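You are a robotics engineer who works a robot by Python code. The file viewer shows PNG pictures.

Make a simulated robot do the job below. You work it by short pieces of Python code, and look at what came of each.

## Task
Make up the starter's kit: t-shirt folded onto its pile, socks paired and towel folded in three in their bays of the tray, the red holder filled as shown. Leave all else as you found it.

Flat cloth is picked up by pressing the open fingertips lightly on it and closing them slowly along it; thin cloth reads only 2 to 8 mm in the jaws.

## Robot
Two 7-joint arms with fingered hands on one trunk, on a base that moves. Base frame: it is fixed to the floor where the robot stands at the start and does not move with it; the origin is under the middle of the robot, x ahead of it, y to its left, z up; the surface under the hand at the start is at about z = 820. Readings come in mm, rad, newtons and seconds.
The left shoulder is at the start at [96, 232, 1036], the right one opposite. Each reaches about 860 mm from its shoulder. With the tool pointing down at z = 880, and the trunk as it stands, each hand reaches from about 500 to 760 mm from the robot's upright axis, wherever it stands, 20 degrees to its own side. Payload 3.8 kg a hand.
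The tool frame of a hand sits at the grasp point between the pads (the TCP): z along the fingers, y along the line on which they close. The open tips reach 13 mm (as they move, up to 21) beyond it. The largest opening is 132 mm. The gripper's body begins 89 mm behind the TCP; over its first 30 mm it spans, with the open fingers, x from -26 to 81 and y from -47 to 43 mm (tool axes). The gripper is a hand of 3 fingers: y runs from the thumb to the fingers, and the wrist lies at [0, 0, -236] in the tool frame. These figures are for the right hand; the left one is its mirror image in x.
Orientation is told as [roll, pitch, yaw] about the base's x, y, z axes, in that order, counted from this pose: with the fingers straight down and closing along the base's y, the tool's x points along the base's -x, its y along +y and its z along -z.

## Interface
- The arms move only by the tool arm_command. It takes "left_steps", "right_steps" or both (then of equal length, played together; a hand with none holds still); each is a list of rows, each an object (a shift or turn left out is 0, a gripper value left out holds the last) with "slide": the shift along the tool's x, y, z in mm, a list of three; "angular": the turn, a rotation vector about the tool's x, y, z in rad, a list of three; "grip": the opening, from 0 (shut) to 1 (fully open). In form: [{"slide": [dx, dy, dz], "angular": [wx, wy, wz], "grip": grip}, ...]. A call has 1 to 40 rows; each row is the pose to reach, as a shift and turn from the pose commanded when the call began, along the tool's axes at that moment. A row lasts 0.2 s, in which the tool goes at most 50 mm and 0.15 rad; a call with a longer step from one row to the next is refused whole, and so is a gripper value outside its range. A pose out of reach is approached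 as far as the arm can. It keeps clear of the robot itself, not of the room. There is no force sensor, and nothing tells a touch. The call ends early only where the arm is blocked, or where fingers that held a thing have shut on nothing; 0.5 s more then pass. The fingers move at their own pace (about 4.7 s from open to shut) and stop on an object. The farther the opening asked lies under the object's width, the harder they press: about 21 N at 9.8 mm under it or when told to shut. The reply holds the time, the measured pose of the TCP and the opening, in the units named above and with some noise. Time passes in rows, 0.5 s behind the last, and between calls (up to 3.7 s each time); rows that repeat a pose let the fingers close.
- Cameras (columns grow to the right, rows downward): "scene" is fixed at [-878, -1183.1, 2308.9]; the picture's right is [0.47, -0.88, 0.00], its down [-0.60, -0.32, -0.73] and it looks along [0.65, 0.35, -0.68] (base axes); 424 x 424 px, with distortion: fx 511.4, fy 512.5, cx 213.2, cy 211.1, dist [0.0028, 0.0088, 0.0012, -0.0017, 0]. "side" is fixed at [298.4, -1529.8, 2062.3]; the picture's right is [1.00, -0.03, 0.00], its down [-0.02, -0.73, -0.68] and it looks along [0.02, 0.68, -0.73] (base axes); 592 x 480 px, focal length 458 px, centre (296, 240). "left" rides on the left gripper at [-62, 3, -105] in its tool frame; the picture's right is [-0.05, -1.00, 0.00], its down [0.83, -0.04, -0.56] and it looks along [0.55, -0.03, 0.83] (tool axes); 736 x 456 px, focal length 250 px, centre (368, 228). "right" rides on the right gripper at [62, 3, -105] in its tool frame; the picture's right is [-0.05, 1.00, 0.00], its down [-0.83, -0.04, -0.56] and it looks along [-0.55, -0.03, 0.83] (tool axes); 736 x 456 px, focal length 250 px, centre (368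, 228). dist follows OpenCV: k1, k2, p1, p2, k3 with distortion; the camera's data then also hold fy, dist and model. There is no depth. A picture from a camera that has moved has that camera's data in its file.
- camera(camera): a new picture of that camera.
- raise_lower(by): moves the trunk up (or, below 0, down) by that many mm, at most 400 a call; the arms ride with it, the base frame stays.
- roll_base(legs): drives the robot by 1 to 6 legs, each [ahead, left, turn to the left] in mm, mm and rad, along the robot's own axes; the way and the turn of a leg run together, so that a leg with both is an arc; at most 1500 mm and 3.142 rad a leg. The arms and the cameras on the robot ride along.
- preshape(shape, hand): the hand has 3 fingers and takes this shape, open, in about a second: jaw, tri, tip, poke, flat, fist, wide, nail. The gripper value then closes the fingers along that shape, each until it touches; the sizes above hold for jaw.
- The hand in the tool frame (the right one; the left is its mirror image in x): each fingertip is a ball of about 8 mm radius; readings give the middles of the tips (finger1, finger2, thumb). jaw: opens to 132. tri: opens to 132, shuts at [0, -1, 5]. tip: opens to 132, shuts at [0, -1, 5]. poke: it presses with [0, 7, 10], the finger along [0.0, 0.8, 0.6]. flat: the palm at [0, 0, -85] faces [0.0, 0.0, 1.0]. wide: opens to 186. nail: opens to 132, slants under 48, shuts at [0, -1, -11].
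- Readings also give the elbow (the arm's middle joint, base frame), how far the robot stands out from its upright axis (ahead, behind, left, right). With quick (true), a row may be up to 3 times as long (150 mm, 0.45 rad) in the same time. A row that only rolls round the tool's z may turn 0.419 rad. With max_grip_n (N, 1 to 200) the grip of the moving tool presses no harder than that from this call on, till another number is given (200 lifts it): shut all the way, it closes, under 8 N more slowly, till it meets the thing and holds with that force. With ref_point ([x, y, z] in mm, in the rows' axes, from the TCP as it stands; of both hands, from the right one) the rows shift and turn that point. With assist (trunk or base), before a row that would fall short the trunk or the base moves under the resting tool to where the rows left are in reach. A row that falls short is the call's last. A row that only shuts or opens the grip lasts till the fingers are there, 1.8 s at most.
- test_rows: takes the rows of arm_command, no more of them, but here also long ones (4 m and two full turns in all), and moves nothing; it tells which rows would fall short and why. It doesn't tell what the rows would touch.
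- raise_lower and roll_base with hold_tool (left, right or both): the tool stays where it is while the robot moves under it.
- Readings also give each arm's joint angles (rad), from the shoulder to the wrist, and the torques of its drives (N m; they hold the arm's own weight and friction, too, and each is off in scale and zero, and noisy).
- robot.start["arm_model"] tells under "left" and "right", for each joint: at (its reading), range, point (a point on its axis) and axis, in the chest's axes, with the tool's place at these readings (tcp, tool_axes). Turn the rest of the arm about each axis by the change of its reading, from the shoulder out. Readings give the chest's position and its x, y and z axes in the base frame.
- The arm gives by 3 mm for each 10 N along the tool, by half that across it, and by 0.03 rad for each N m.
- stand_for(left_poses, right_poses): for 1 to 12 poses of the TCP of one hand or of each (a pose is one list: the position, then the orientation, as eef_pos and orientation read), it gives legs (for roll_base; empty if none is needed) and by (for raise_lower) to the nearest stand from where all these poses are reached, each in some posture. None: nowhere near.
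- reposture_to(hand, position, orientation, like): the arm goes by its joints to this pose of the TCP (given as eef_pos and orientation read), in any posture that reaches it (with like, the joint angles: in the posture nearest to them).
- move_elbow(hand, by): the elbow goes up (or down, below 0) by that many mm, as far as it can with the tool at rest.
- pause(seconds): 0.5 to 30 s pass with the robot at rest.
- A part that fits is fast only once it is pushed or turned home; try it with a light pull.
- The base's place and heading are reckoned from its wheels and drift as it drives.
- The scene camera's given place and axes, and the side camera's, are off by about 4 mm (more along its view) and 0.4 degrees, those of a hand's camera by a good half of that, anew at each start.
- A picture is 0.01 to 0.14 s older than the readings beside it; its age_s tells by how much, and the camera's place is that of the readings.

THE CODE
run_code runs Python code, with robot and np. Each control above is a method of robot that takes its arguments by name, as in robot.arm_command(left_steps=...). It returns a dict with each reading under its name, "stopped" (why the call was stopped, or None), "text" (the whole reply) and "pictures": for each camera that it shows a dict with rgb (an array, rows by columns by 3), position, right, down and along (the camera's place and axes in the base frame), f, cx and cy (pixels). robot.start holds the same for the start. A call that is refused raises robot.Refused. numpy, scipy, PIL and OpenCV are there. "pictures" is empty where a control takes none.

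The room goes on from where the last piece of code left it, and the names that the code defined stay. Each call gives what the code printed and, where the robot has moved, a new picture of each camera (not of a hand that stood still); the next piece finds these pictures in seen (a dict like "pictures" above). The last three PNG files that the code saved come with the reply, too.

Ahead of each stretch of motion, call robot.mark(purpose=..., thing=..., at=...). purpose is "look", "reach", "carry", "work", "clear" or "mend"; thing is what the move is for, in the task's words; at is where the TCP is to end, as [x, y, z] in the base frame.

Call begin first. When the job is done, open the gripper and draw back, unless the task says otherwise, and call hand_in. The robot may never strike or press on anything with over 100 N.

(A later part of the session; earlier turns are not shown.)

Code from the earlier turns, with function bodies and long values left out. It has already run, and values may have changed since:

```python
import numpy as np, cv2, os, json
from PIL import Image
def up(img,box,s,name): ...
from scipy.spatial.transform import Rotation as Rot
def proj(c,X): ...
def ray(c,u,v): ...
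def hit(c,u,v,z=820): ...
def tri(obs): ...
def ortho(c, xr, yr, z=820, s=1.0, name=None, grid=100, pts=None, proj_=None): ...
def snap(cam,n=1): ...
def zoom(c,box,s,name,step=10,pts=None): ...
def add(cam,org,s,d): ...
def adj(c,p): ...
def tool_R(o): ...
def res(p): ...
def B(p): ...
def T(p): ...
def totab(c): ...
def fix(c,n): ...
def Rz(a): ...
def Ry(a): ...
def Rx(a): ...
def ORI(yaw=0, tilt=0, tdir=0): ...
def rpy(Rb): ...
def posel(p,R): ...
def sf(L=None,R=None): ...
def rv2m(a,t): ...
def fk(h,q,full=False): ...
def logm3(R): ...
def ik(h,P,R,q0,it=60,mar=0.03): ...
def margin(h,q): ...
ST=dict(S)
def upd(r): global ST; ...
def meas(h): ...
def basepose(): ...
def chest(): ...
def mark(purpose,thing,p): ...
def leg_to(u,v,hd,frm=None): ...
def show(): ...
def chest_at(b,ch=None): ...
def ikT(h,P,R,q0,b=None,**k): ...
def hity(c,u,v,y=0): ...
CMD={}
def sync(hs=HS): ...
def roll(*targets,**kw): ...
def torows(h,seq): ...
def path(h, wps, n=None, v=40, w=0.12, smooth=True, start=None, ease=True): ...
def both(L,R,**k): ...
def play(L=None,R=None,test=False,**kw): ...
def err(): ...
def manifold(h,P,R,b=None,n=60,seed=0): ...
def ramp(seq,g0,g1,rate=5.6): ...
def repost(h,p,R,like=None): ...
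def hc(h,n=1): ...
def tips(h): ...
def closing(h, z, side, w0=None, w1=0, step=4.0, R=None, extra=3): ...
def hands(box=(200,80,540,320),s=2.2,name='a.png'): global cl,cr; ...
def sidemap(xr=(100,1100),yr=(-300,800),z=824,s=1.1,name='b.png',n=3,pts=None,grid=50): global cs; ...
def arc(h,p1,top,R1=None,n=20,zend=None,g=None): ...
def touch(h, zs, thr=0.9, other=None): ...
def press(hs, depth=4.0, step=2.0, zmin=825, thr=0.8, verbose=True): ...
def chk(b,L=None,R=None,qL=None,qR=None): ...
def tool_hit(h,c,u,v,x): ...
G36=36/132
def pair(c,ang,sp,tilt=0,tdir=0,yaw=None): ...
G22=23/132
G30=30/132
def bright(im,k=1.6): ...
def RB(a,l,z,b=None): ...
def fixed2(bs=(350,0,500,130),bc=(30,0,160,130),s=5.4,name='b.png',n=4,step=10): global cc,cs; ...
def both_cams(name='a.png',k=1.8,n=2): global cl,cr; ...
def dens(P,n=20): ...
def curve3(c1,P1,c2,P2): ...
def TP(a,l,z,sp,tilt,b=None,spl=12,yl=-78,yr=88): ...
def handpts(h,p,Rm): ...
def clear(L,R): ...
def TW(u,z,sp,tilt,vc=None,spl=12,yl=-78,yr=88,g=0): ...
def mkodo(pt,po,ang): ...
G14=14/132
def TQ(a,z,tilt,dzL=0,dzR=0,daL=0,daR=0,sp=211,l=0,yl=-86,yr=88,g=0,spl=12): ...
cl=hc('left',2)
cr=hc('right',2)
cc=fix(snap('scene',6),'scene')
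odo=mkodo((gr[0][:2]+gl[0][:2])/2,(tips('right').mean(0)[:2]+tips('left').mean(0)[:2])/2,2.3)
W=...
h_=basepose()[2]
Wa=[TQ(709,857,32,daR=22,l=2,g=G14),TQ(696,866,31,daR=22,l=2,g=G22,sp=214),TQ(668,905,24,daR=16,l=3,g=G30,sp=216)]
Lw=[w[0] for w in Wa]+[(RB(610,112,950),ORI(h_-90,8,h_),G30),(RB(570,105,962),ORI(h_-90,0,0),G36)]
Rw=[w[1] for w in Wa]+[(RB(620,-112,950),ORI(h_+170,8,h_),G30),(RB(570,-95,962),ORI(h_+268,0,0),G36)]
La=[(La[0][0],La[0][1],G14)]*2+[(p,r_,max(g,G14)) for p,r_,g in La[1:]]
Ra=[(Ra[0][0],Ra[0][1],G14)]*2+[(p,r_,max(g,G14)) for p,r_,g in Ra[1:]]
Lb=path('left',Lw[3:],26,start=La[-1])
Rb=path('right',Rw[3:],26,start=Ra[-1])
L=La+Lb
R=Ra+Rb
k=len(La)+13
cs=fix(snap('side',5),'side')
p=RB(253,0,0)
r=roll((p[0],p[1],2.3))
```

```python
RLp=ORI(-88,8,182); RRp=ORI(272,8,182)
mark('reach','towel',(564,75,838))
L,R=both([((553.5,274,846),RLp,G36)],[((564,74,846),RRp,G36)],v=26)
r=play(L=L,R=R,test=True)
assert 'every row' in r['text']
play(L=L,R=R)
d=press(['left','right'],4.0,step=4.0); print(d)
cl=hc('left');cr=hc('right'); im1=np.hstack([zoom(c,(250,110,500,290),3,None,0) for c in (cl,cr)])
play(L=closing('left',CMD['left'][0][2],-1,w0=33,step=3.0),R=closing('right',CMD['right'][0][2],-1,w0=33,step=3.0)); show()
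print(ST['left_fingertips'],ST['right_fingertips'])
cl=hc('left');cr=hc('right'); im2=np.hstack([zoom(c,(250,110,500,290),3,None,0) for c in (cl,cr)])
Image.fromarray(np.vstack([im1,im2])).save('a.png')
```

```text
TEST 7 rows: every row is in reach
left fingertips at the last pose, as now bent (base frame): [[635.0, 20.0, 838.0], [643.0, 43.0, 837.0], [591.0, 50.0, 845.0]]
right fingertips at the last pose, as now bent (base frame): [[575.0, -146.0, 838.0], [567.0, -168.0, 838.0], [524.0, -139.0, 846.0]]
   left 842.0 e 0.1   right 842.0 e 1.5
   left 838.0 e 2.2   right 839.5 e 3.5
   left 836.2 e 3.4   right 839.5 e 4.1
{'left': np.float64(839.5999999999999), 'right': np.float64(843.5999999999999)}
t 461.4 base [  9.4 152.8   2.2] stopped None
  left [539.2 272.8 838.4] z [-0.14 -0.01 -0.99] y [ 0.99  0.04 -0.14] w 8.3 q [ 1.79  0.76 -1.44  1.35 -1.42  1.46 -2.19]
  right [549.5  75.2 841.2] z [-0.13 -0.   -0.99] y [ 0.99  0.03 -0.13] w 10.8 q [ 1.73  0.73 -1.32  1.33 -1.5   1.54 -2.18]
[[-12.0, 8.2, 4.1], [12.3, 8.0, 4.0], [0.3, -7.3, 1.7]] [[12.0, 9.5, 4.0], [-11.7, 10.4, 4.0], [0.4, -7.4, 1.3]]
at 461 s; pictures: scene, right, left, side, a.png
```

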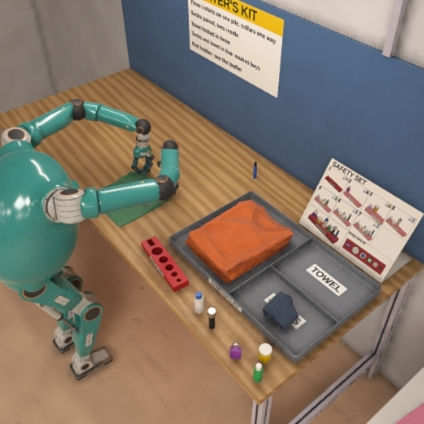

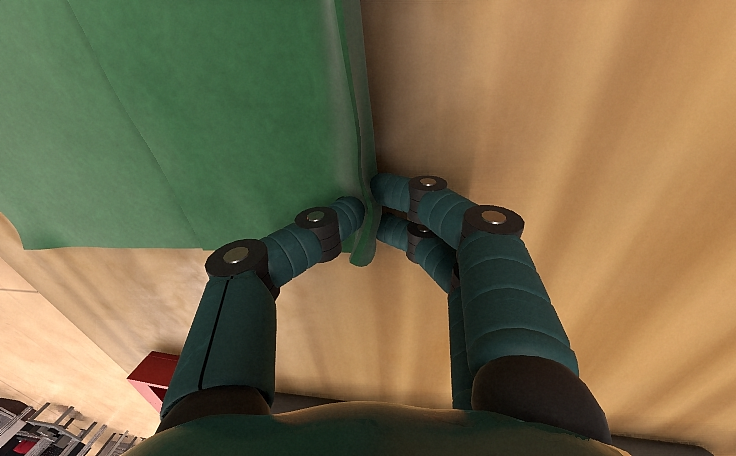

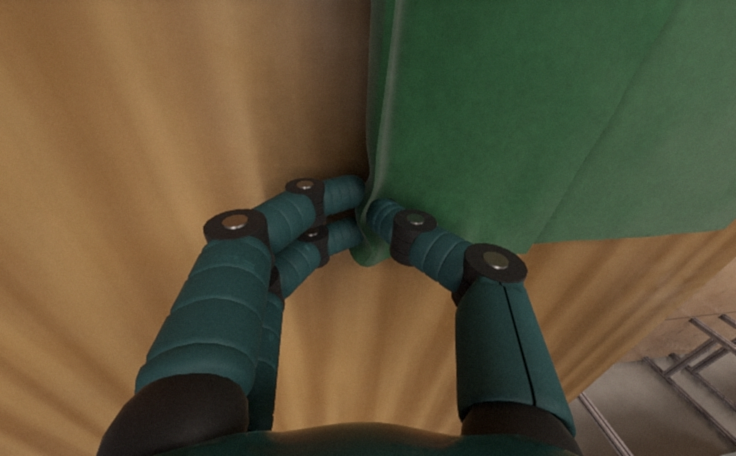

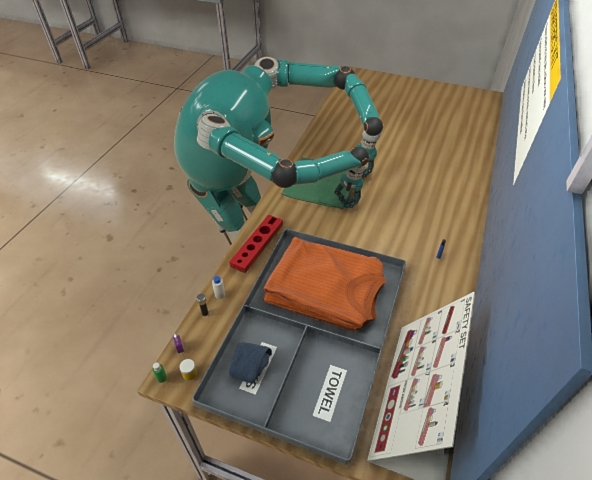

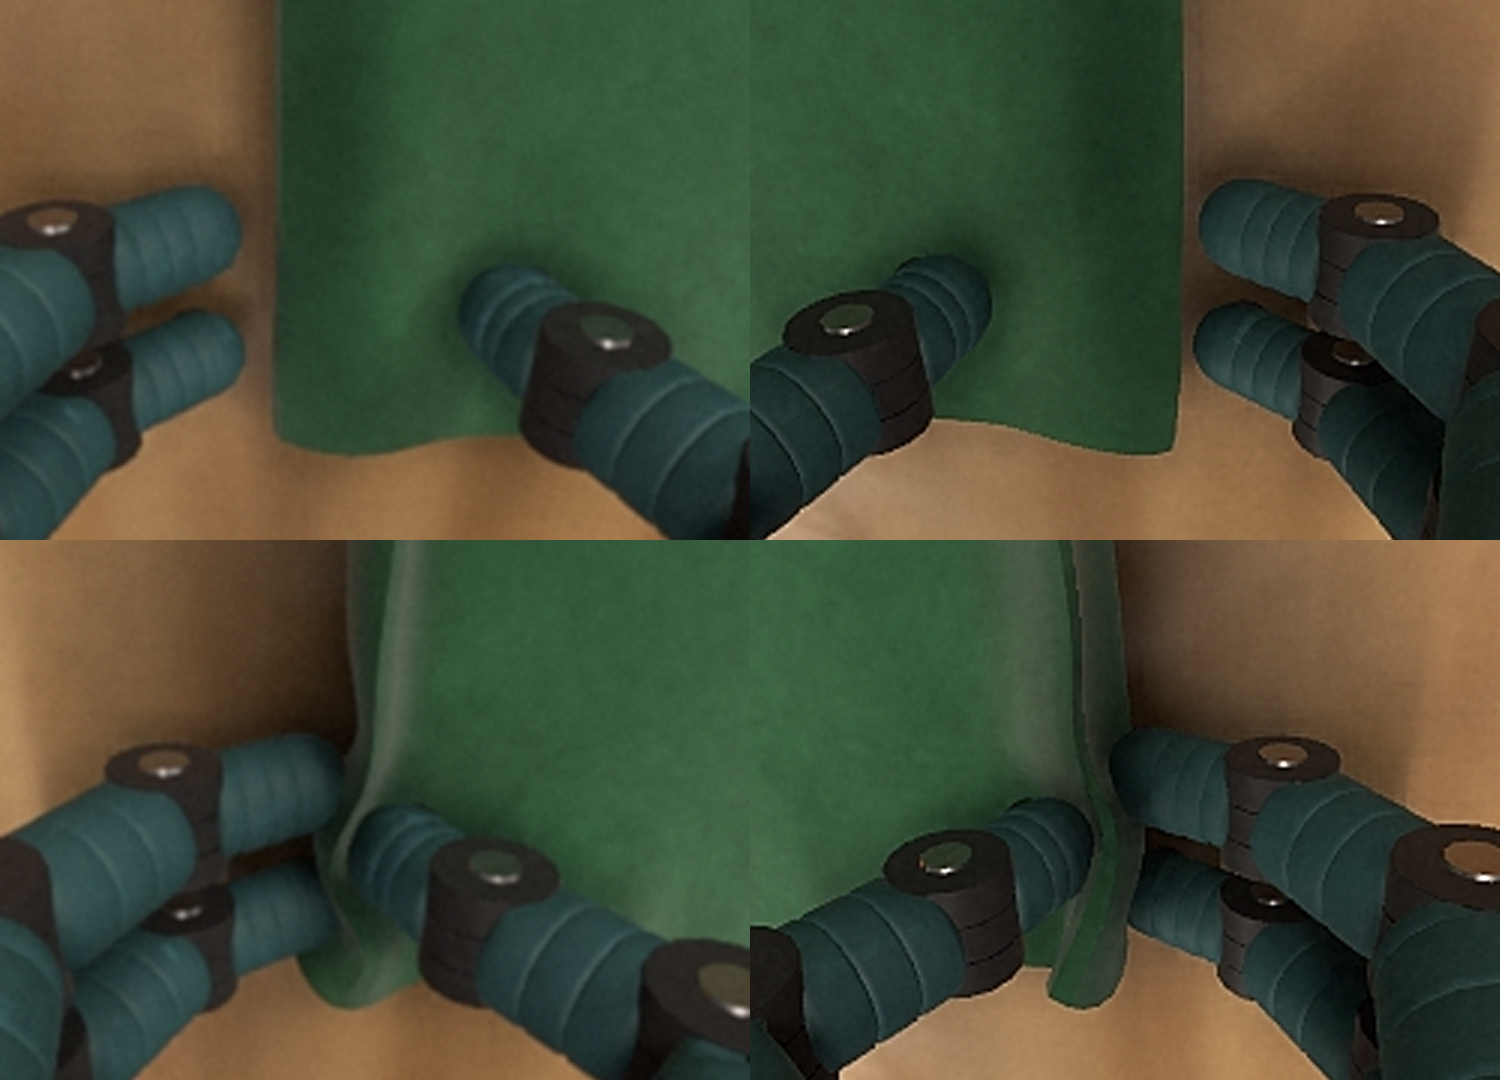

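```python
pl,pr=CMD['left'][0],CMD['right'][0]
b=basepose(); Qi=Rz(-b[2]); print(Qi@(pl-np.r_[b[:2],0]),Qi@(pr-np.r_[b[:2],0]),np.linalg.norm((pl-pr)[:2]))
def TN(a,z,tilt,l=0,sp=197,g=0,spl=10,dzR=3,daR=0,h=None,b=None):
    b=basepose() if b is None else b; h=b[2] if h is None else h
    c=RB(a,l,z,b); d=Rz(h)@np.array([0,1,0.]); f=Rz(h)@np.array([1,0,0.])
    return (c+d*sp/2,ORI(h-90,tilt,h-spl),g),(c-d*sp/2+f*daR+np.array([0,0,dzR]),ORI(h+270,tilt,h+spl),g)
W=[TN(522,900,-2,l=1),TN(510,1020,10,l=1),TN(545,1140,22),TN(600,1215,30)]
L,R=both([w[0] for w in W],[w[1] for w in W],v=22,w=0.08)
r=play(L=L,R=R,test=True); print(clear(L,R))
assert 'every row' in r['text']
mark('carry','towel',W[-1][1][0])
play(L=L,R=R); show(); print(ST['left_fingertips'],ST['right_fingertips'])
both_cams(n=1); fixed2((320,70,440,210),(80,80,200,220),s=6,n=2)
```

```text
[534.02612018 100.26990793 836.2       ] [536.83904571 -99.98577227 839.5       ] 200.27543533843584
TEST 22 rows: every row is in reach
left fingertips at the last pose, as now bent (base frame): [[668.0, 6.0, 1217.0], [676.0, 28.0, 1215.0], [658.0, 22.0, 1210.0]]
right fingertips at the last pose, as now bent (base frame): [[608.0, -157.0, 1221.0], [601.0, -179.0, 1219.0], [588.0, -162.0, 1213.0]]
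[ 4.  2.  1. -0.  1.  2.  4.  5.  7.  8.  9. 11. 12. 13. 15. 16. 17. 18.
 19. 21. 21. 22.]
t 466.8 base [  9.4 152.8   2.2] stopped None
  left [ 604.4  274.4 1215.2] z [ 0.5  -0.07 -0.86] y [0.87 0.06 0.49] w 5.8 q [ 2.31  0.97 -1.22  1.4  -1.54  1.6  -2.16]
  right [ 612.1   77.5 1217.8] z [ 0.49  0.11 -0.87] y [0.87 0.01 0.49] w 9.0 q [ 2.25  0.92 -1.1   1.39 -1.61  1.67 -2.16]
[[-11.5, 8.0, 3.6], [12.3, 8.0, 4.0], [-0.8, -6.1, 2.2]] [[12.0, 10.8, 5.1], [-12.3, 11.4, 4.8], [-0.2, -6.6, 1.3]]
at 468 s; pictures: scene, right, left, side, a.png, b.png
```

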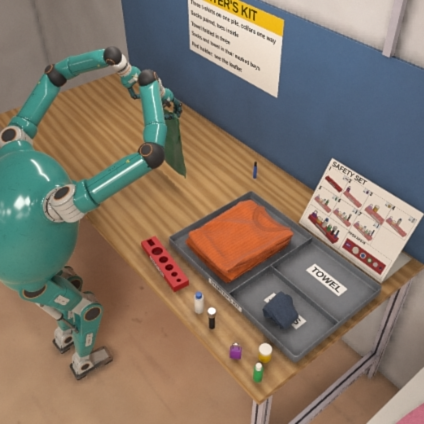

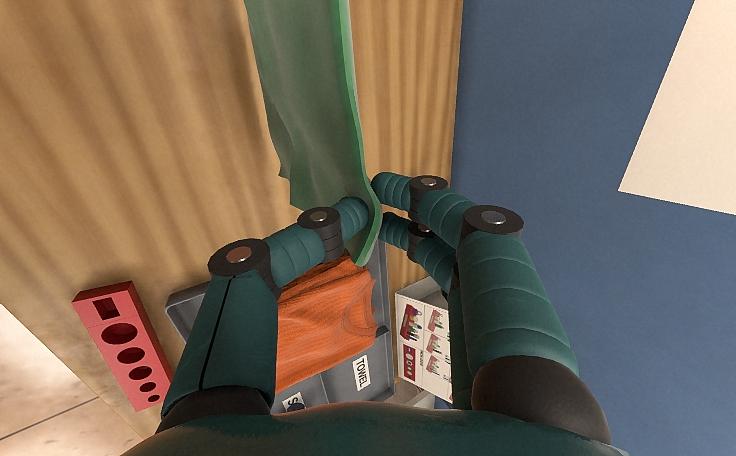

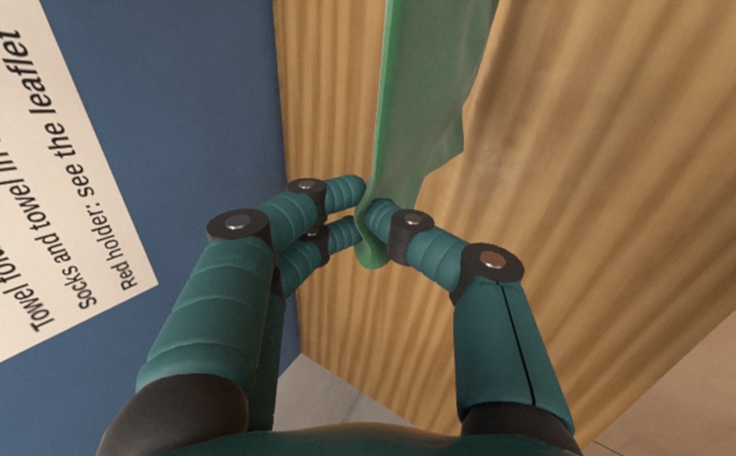

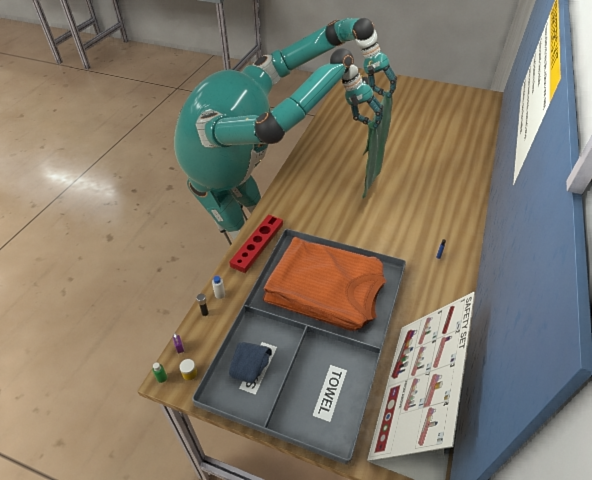

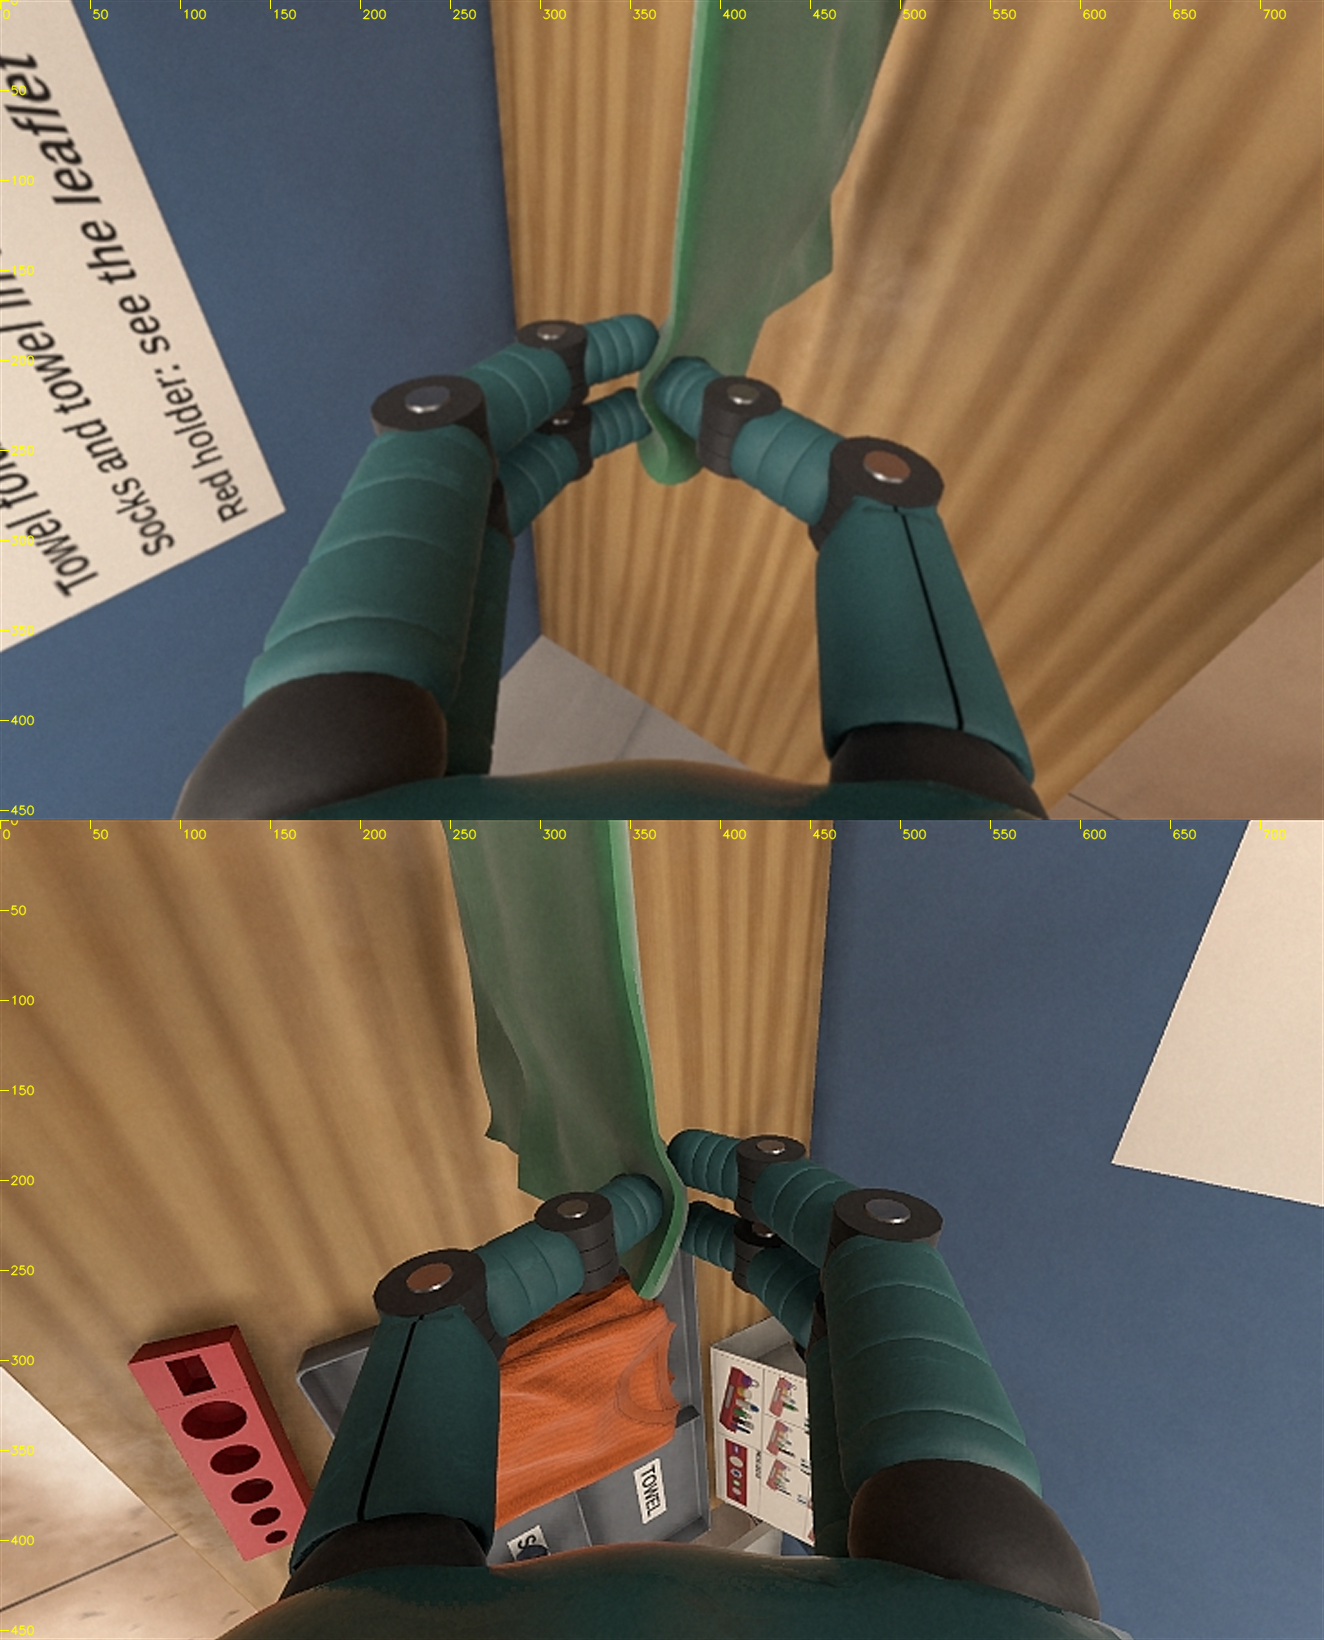

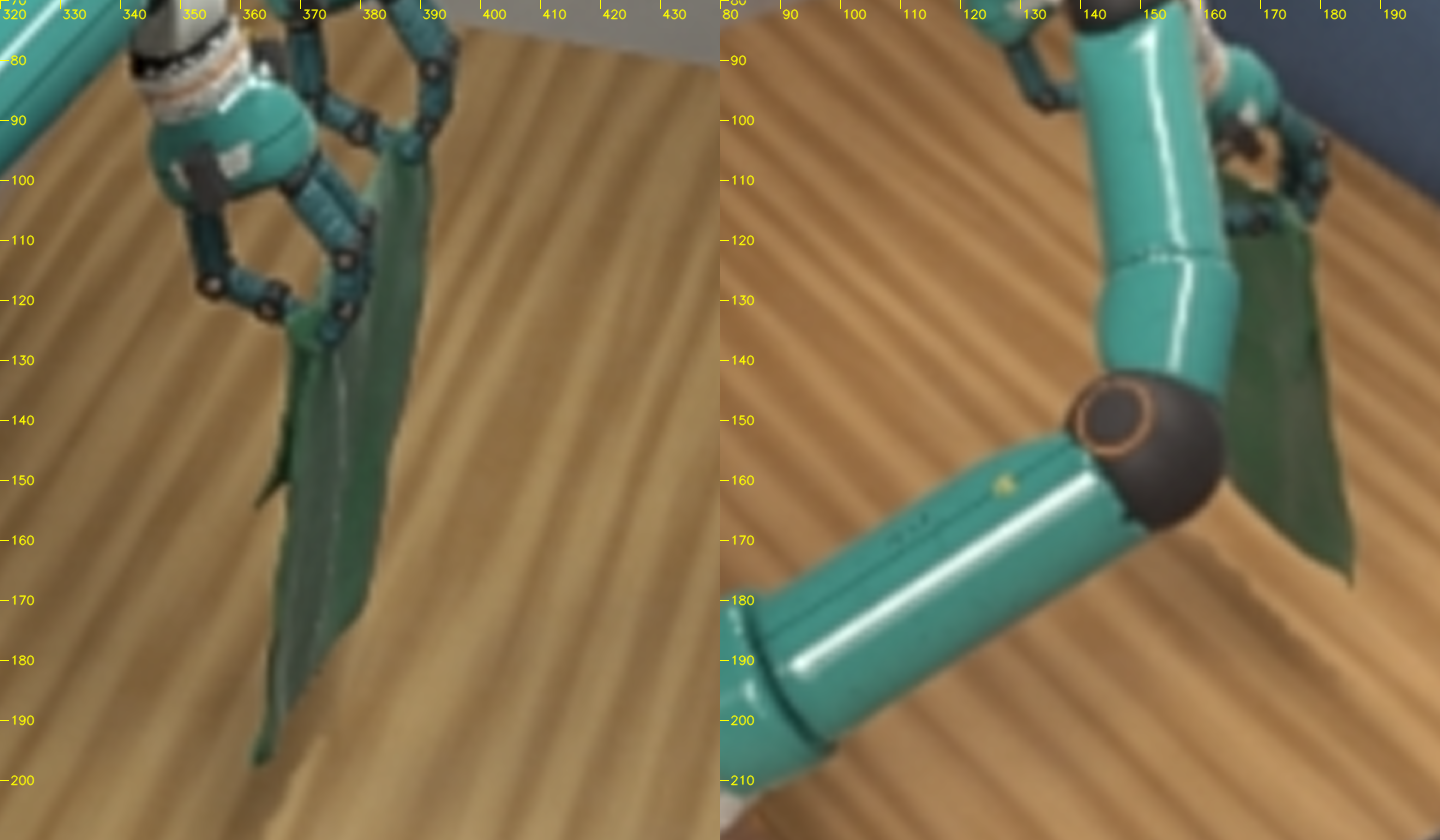

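```python
X,e=tri([(cs,363.3,198),(cc,185.3,178)]); print('bottom',X,e); print('tip',tri([(cs,372,123),(cc,175,116)]),tips('right').mean(0))
assert X[2]>905
p=RB(0,-858,0); h=basepose()[2]
mark('carry','towel',RB(600,-858,1215))
r=roll((p[0],p[1],h)); print(r['stopped']); sync(); show(); print(ST['left_fingertips'],ST['right_fingertips'])
both_cams(n=1); fixed2((170,150,400,470),(180,150,424,380),s=3.2,n=3,step=20)
```

```text
bottom [632.48259263 -12.15811674 916.18380258] [1.3 1.3]
tip (array([ 622.64425537,   20.780176  , 1215.97172135]), array([2.2, 2.2])) [ 618.42091671   77.82531109 1217.11934049]
None
t 476.0 base [  47.1 -720.3    4.1] stopped None
  left [ 643.2 -577.3 1215.1] z [ 0.5  -0.05 -0.86] y [0.86 0.09 0.5 ] w 5.4 q [ 2.31  0.96 -1.22  1.4  -1.54  1.6  -2.16]
  right [ 657.3 -773.6 1217.8] z [ 0.49  0.12 -0.87] y [0.87 0.04 0.49] w 9.0 q [ 2.25  0.93 -1.1   1.39 -1.61  1.67 -2.16]
[[-11.5, 8.0, 3.6], [12.3, 8.0, 4.0], [-0.8, -6.1, 2.2]] [[12.0, 10.8, 5.1], [-12.3, 11.4, 4.8], [-0.2, -6.6, 1.3]]
at 477 s; pictures: scene, right, left, side, a.png, b.png
```

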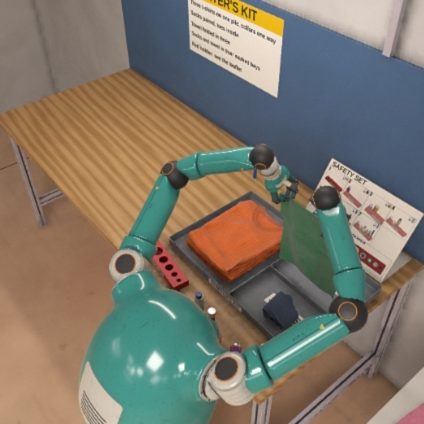

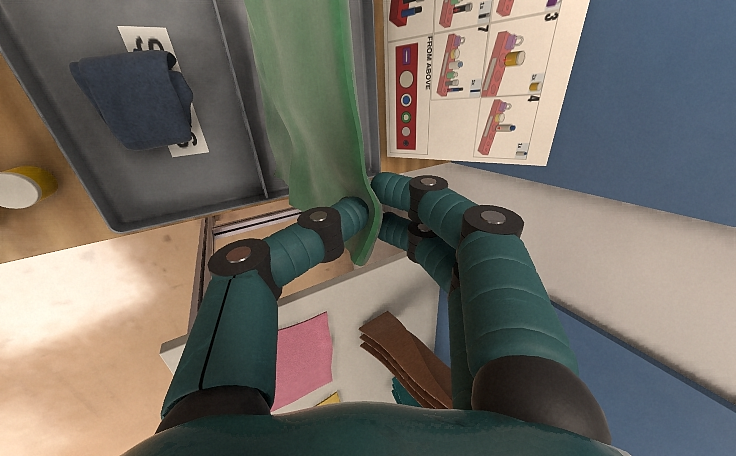

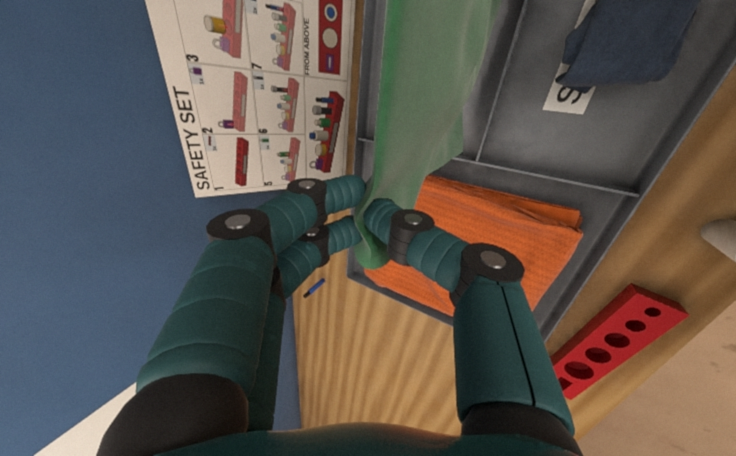

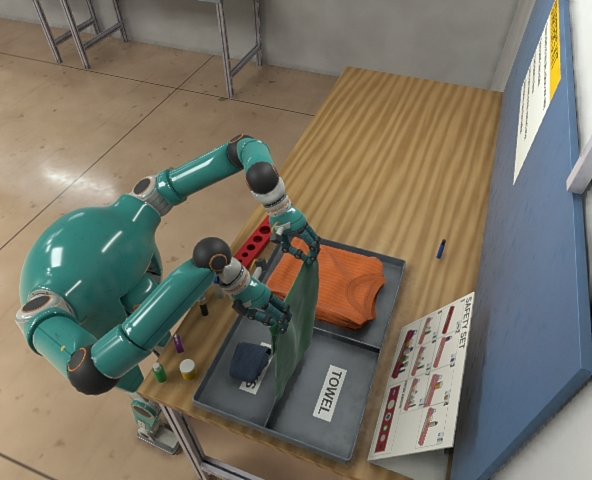

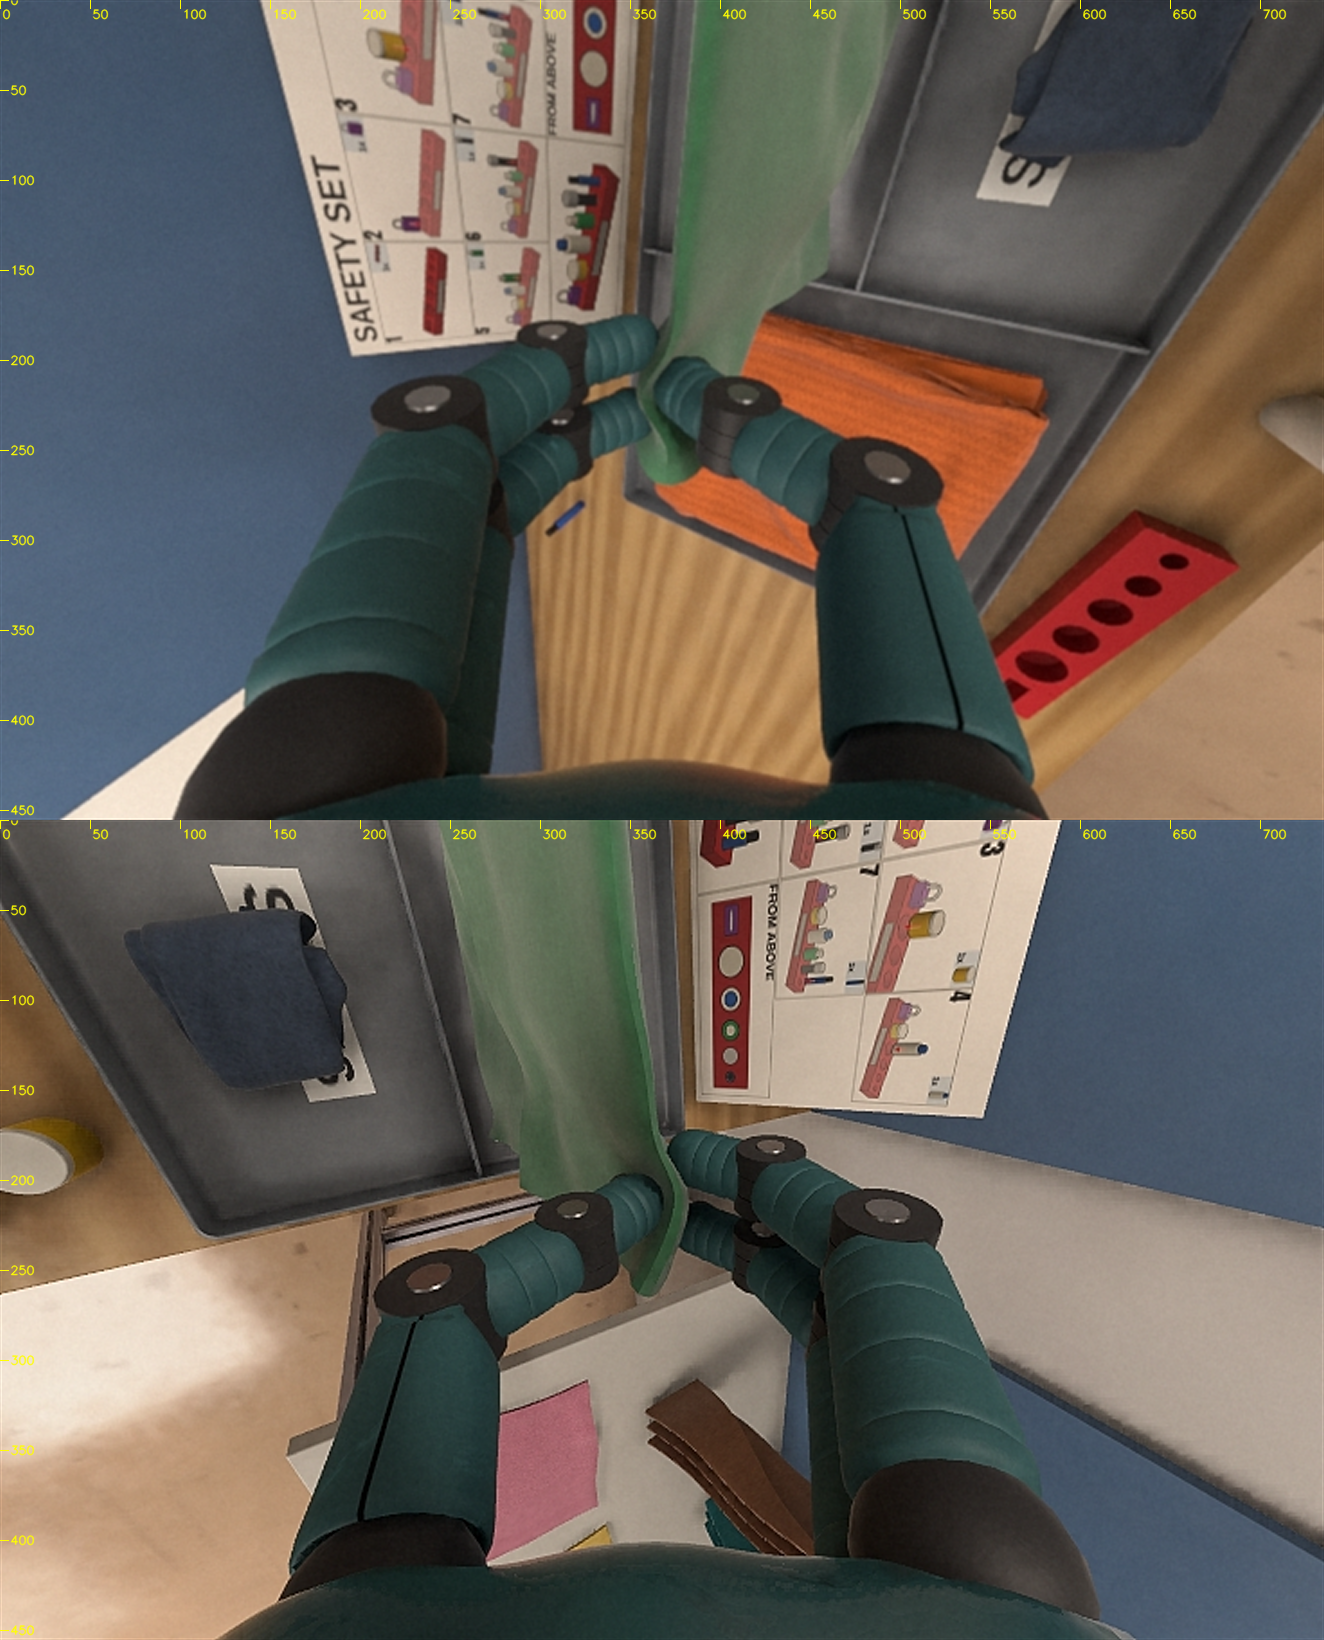

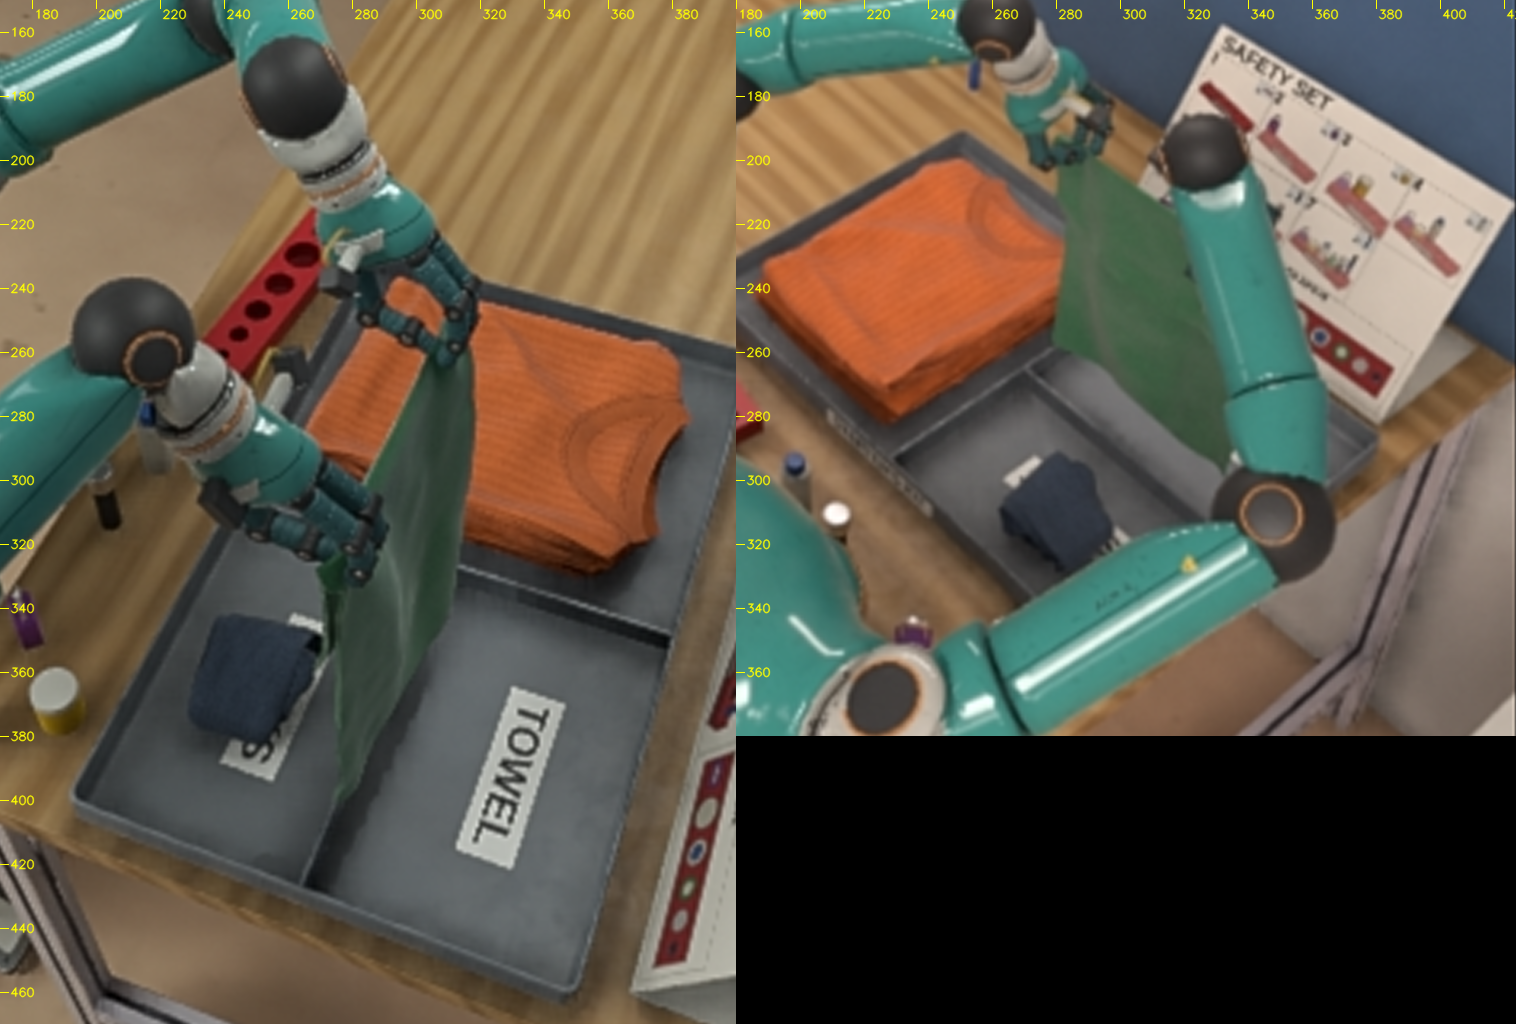

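```python
cl=hc('left',2);cr=hc('right',2)
Image.fromarray(np.hstack([ortho(cl,(560,920),(-900,-480),z=853,s=2,grid=20),ortho(cr,(560,920),(-900,-480),z=853,s=2,grid=20)])).save('a.png')
print('L',[np.round(hit(cl,*p,853)) for p in [(477,161),(522,0),(358,139),(363,0),(637,195)]])
print('R',[np.round(hit(cr,*p,853)) for p in [(266,197),(215,0),(378,150),(374,0),(115,231)]])
print('true',[np.round(hit(cs,*p,853)) for p in [(264,426),(347,459),(379.5,349),(315,327)]])
print('true tips',tri([(cs,309,260),(cc,285,196)]),tips('left').mean(0))
print('bottom L',tri([(cs,308.5,344),(cc,279,256)]),tri([(cl,462,150),(cr,215,-150)])[1])
```

```text
L [array([ 632., -542.,  853.]), array([ 647., -746.,  853.]), array([ 864., -526.,  853.]), array([ 885., -742.,  853.]), array([ 422., -550.,  853.])]
R [array([ 651., -873.,  853.]), array([ 638., -603.,  853.]), array([ 885., -813.,  853.]), array([ 876., -574.,  853.]), array([ 439., -886.,  853.])]
true [array([ 610., -898.,  853.]), array([ 838., -900.,  853.]), array([ 840., -570.,  853.]), array([ 636., -566.,  853.])]
true tips (array([ 623.8494404 , -593.36861643, 1201.27111442]), array([4.3, 4.3])) [ 647.68023108 -577.17991    1213.90934874]
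bottom L (array([ 638.95054041, -609.72279118,  882.68646655]), array([30.4, 30.4])) [4.7 4.7]
at 477 s; pictures: a.png
```

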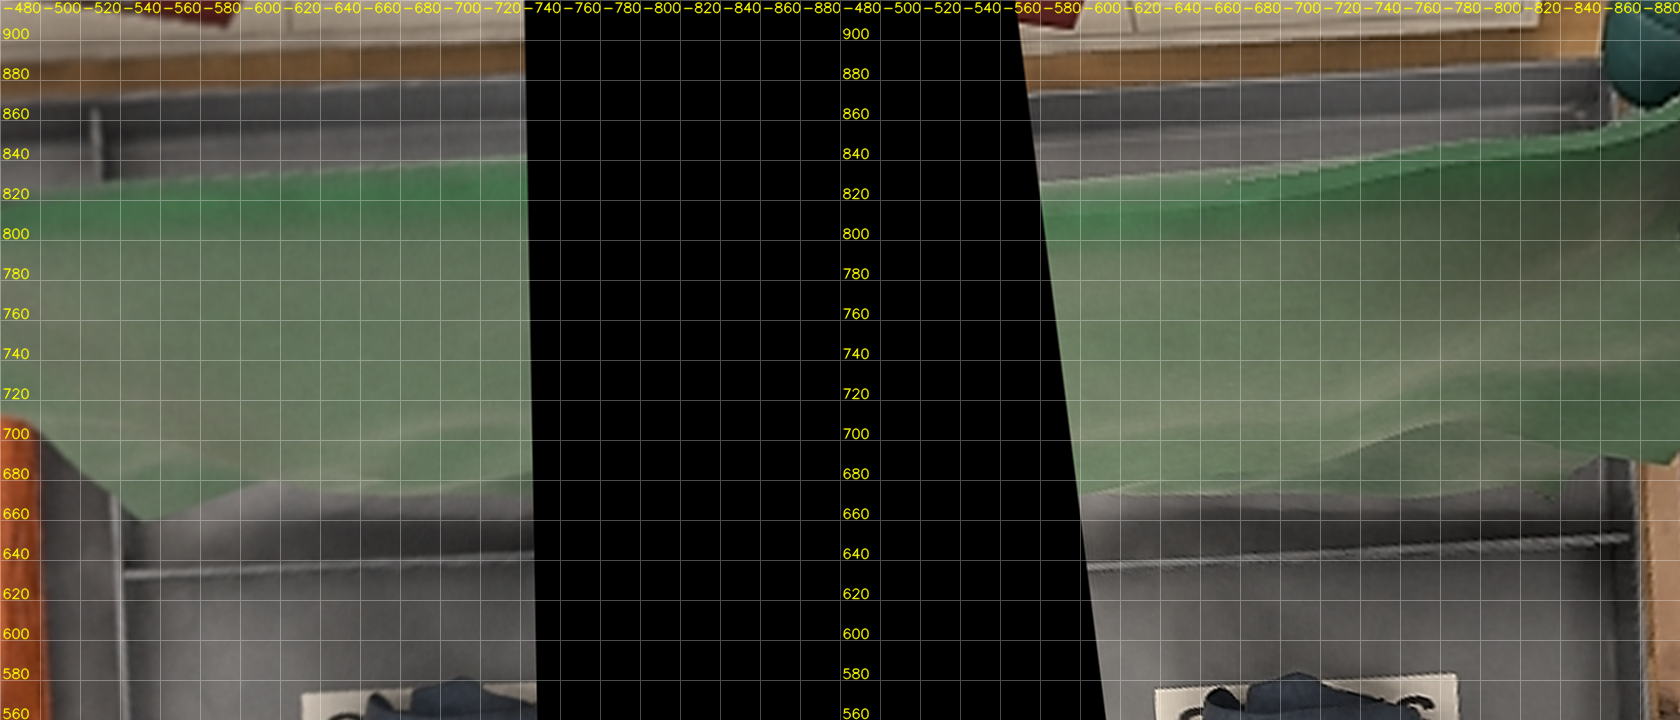

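```python
BAY=(759,-701,3.3)
def TB(x,z,tilt,y=0,**k): return TN(x,z,tilt,l=y,b=BAY,**k)
W1=[TB(-102,1168,30),TB(-99,1142,30)]
W2=[TB(-86,1124,30),TB(-30,1100,31),TB(25,1053,34),TB(55,1012,37),TB(66,990,38)]
L1,R1=both([w[0] for w in W1],[w[1] for w in W1],v=11)
n=path('left',[w[0] for w in W2],'?',v=15,start=L1[-1])
L2=path('left',[w[0] for w in W2],n,start=L1[-1]); R2=path('right',[w[1] for w in W2],n,start=R1[-1])
r=play(L=L1+L2,R=R1+R2,test=True); print(len(L1),len(L2))
assert 'every row' in r['text']
mark('work','towel',W2[-1][1][0])
play(L=L1+L2,R=R1+R2); show(); print(ST['left_fingertips'],ST['right_fingertips'])
both_cams(); fixed2((240,280,400,470),(240,180,410,350),s=4.6,step=20)
```

```text
TEST 29 rows: every row is in reach
left fingertips at the last pose, as now bent (base frame): [[530.0, -882.0, 993.0], [538.0, -860.0, 991.0], [522.0, -867.0, 984.0]]
right fingertips at the last pose, as now bent (base frame): [[475.0, -1046.0, 997.0], [468.0, -1069.0, 995.0], [456.0, -1052.0, 988.0]]
10 19
t 483.3 base [  47.1 -720.1    4.1] stopped None
  left [ 819.4 -598.9  990. ] z [ 0.61 -0.07 -0.79] y [0.79 0.08 0.61] w 5.4 q [ 1.95  0.61 -1.35  0.92 -1.84  1.03 -2.33]
  right [ 830.6 -795.   992.9] z [ 0.59  0.14 -0.79] y [0.8  0.01 0.6 ] w 8.6 q [ 1.86  0.75 -1.22  1.03 -1.91  1.09 -2.38]
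[[-11.5, 8.0, 3.6], [12.3, 8.0, 4.0], [-0.8, -6.1, 2.2]] [[12.0, 10.8, 5.1], [-12.3, 11.4, 4.8], [-0.4, -5.6, -0.7]]
at 484 s; pictures: scene, right, left, side, a.png, b.png
```

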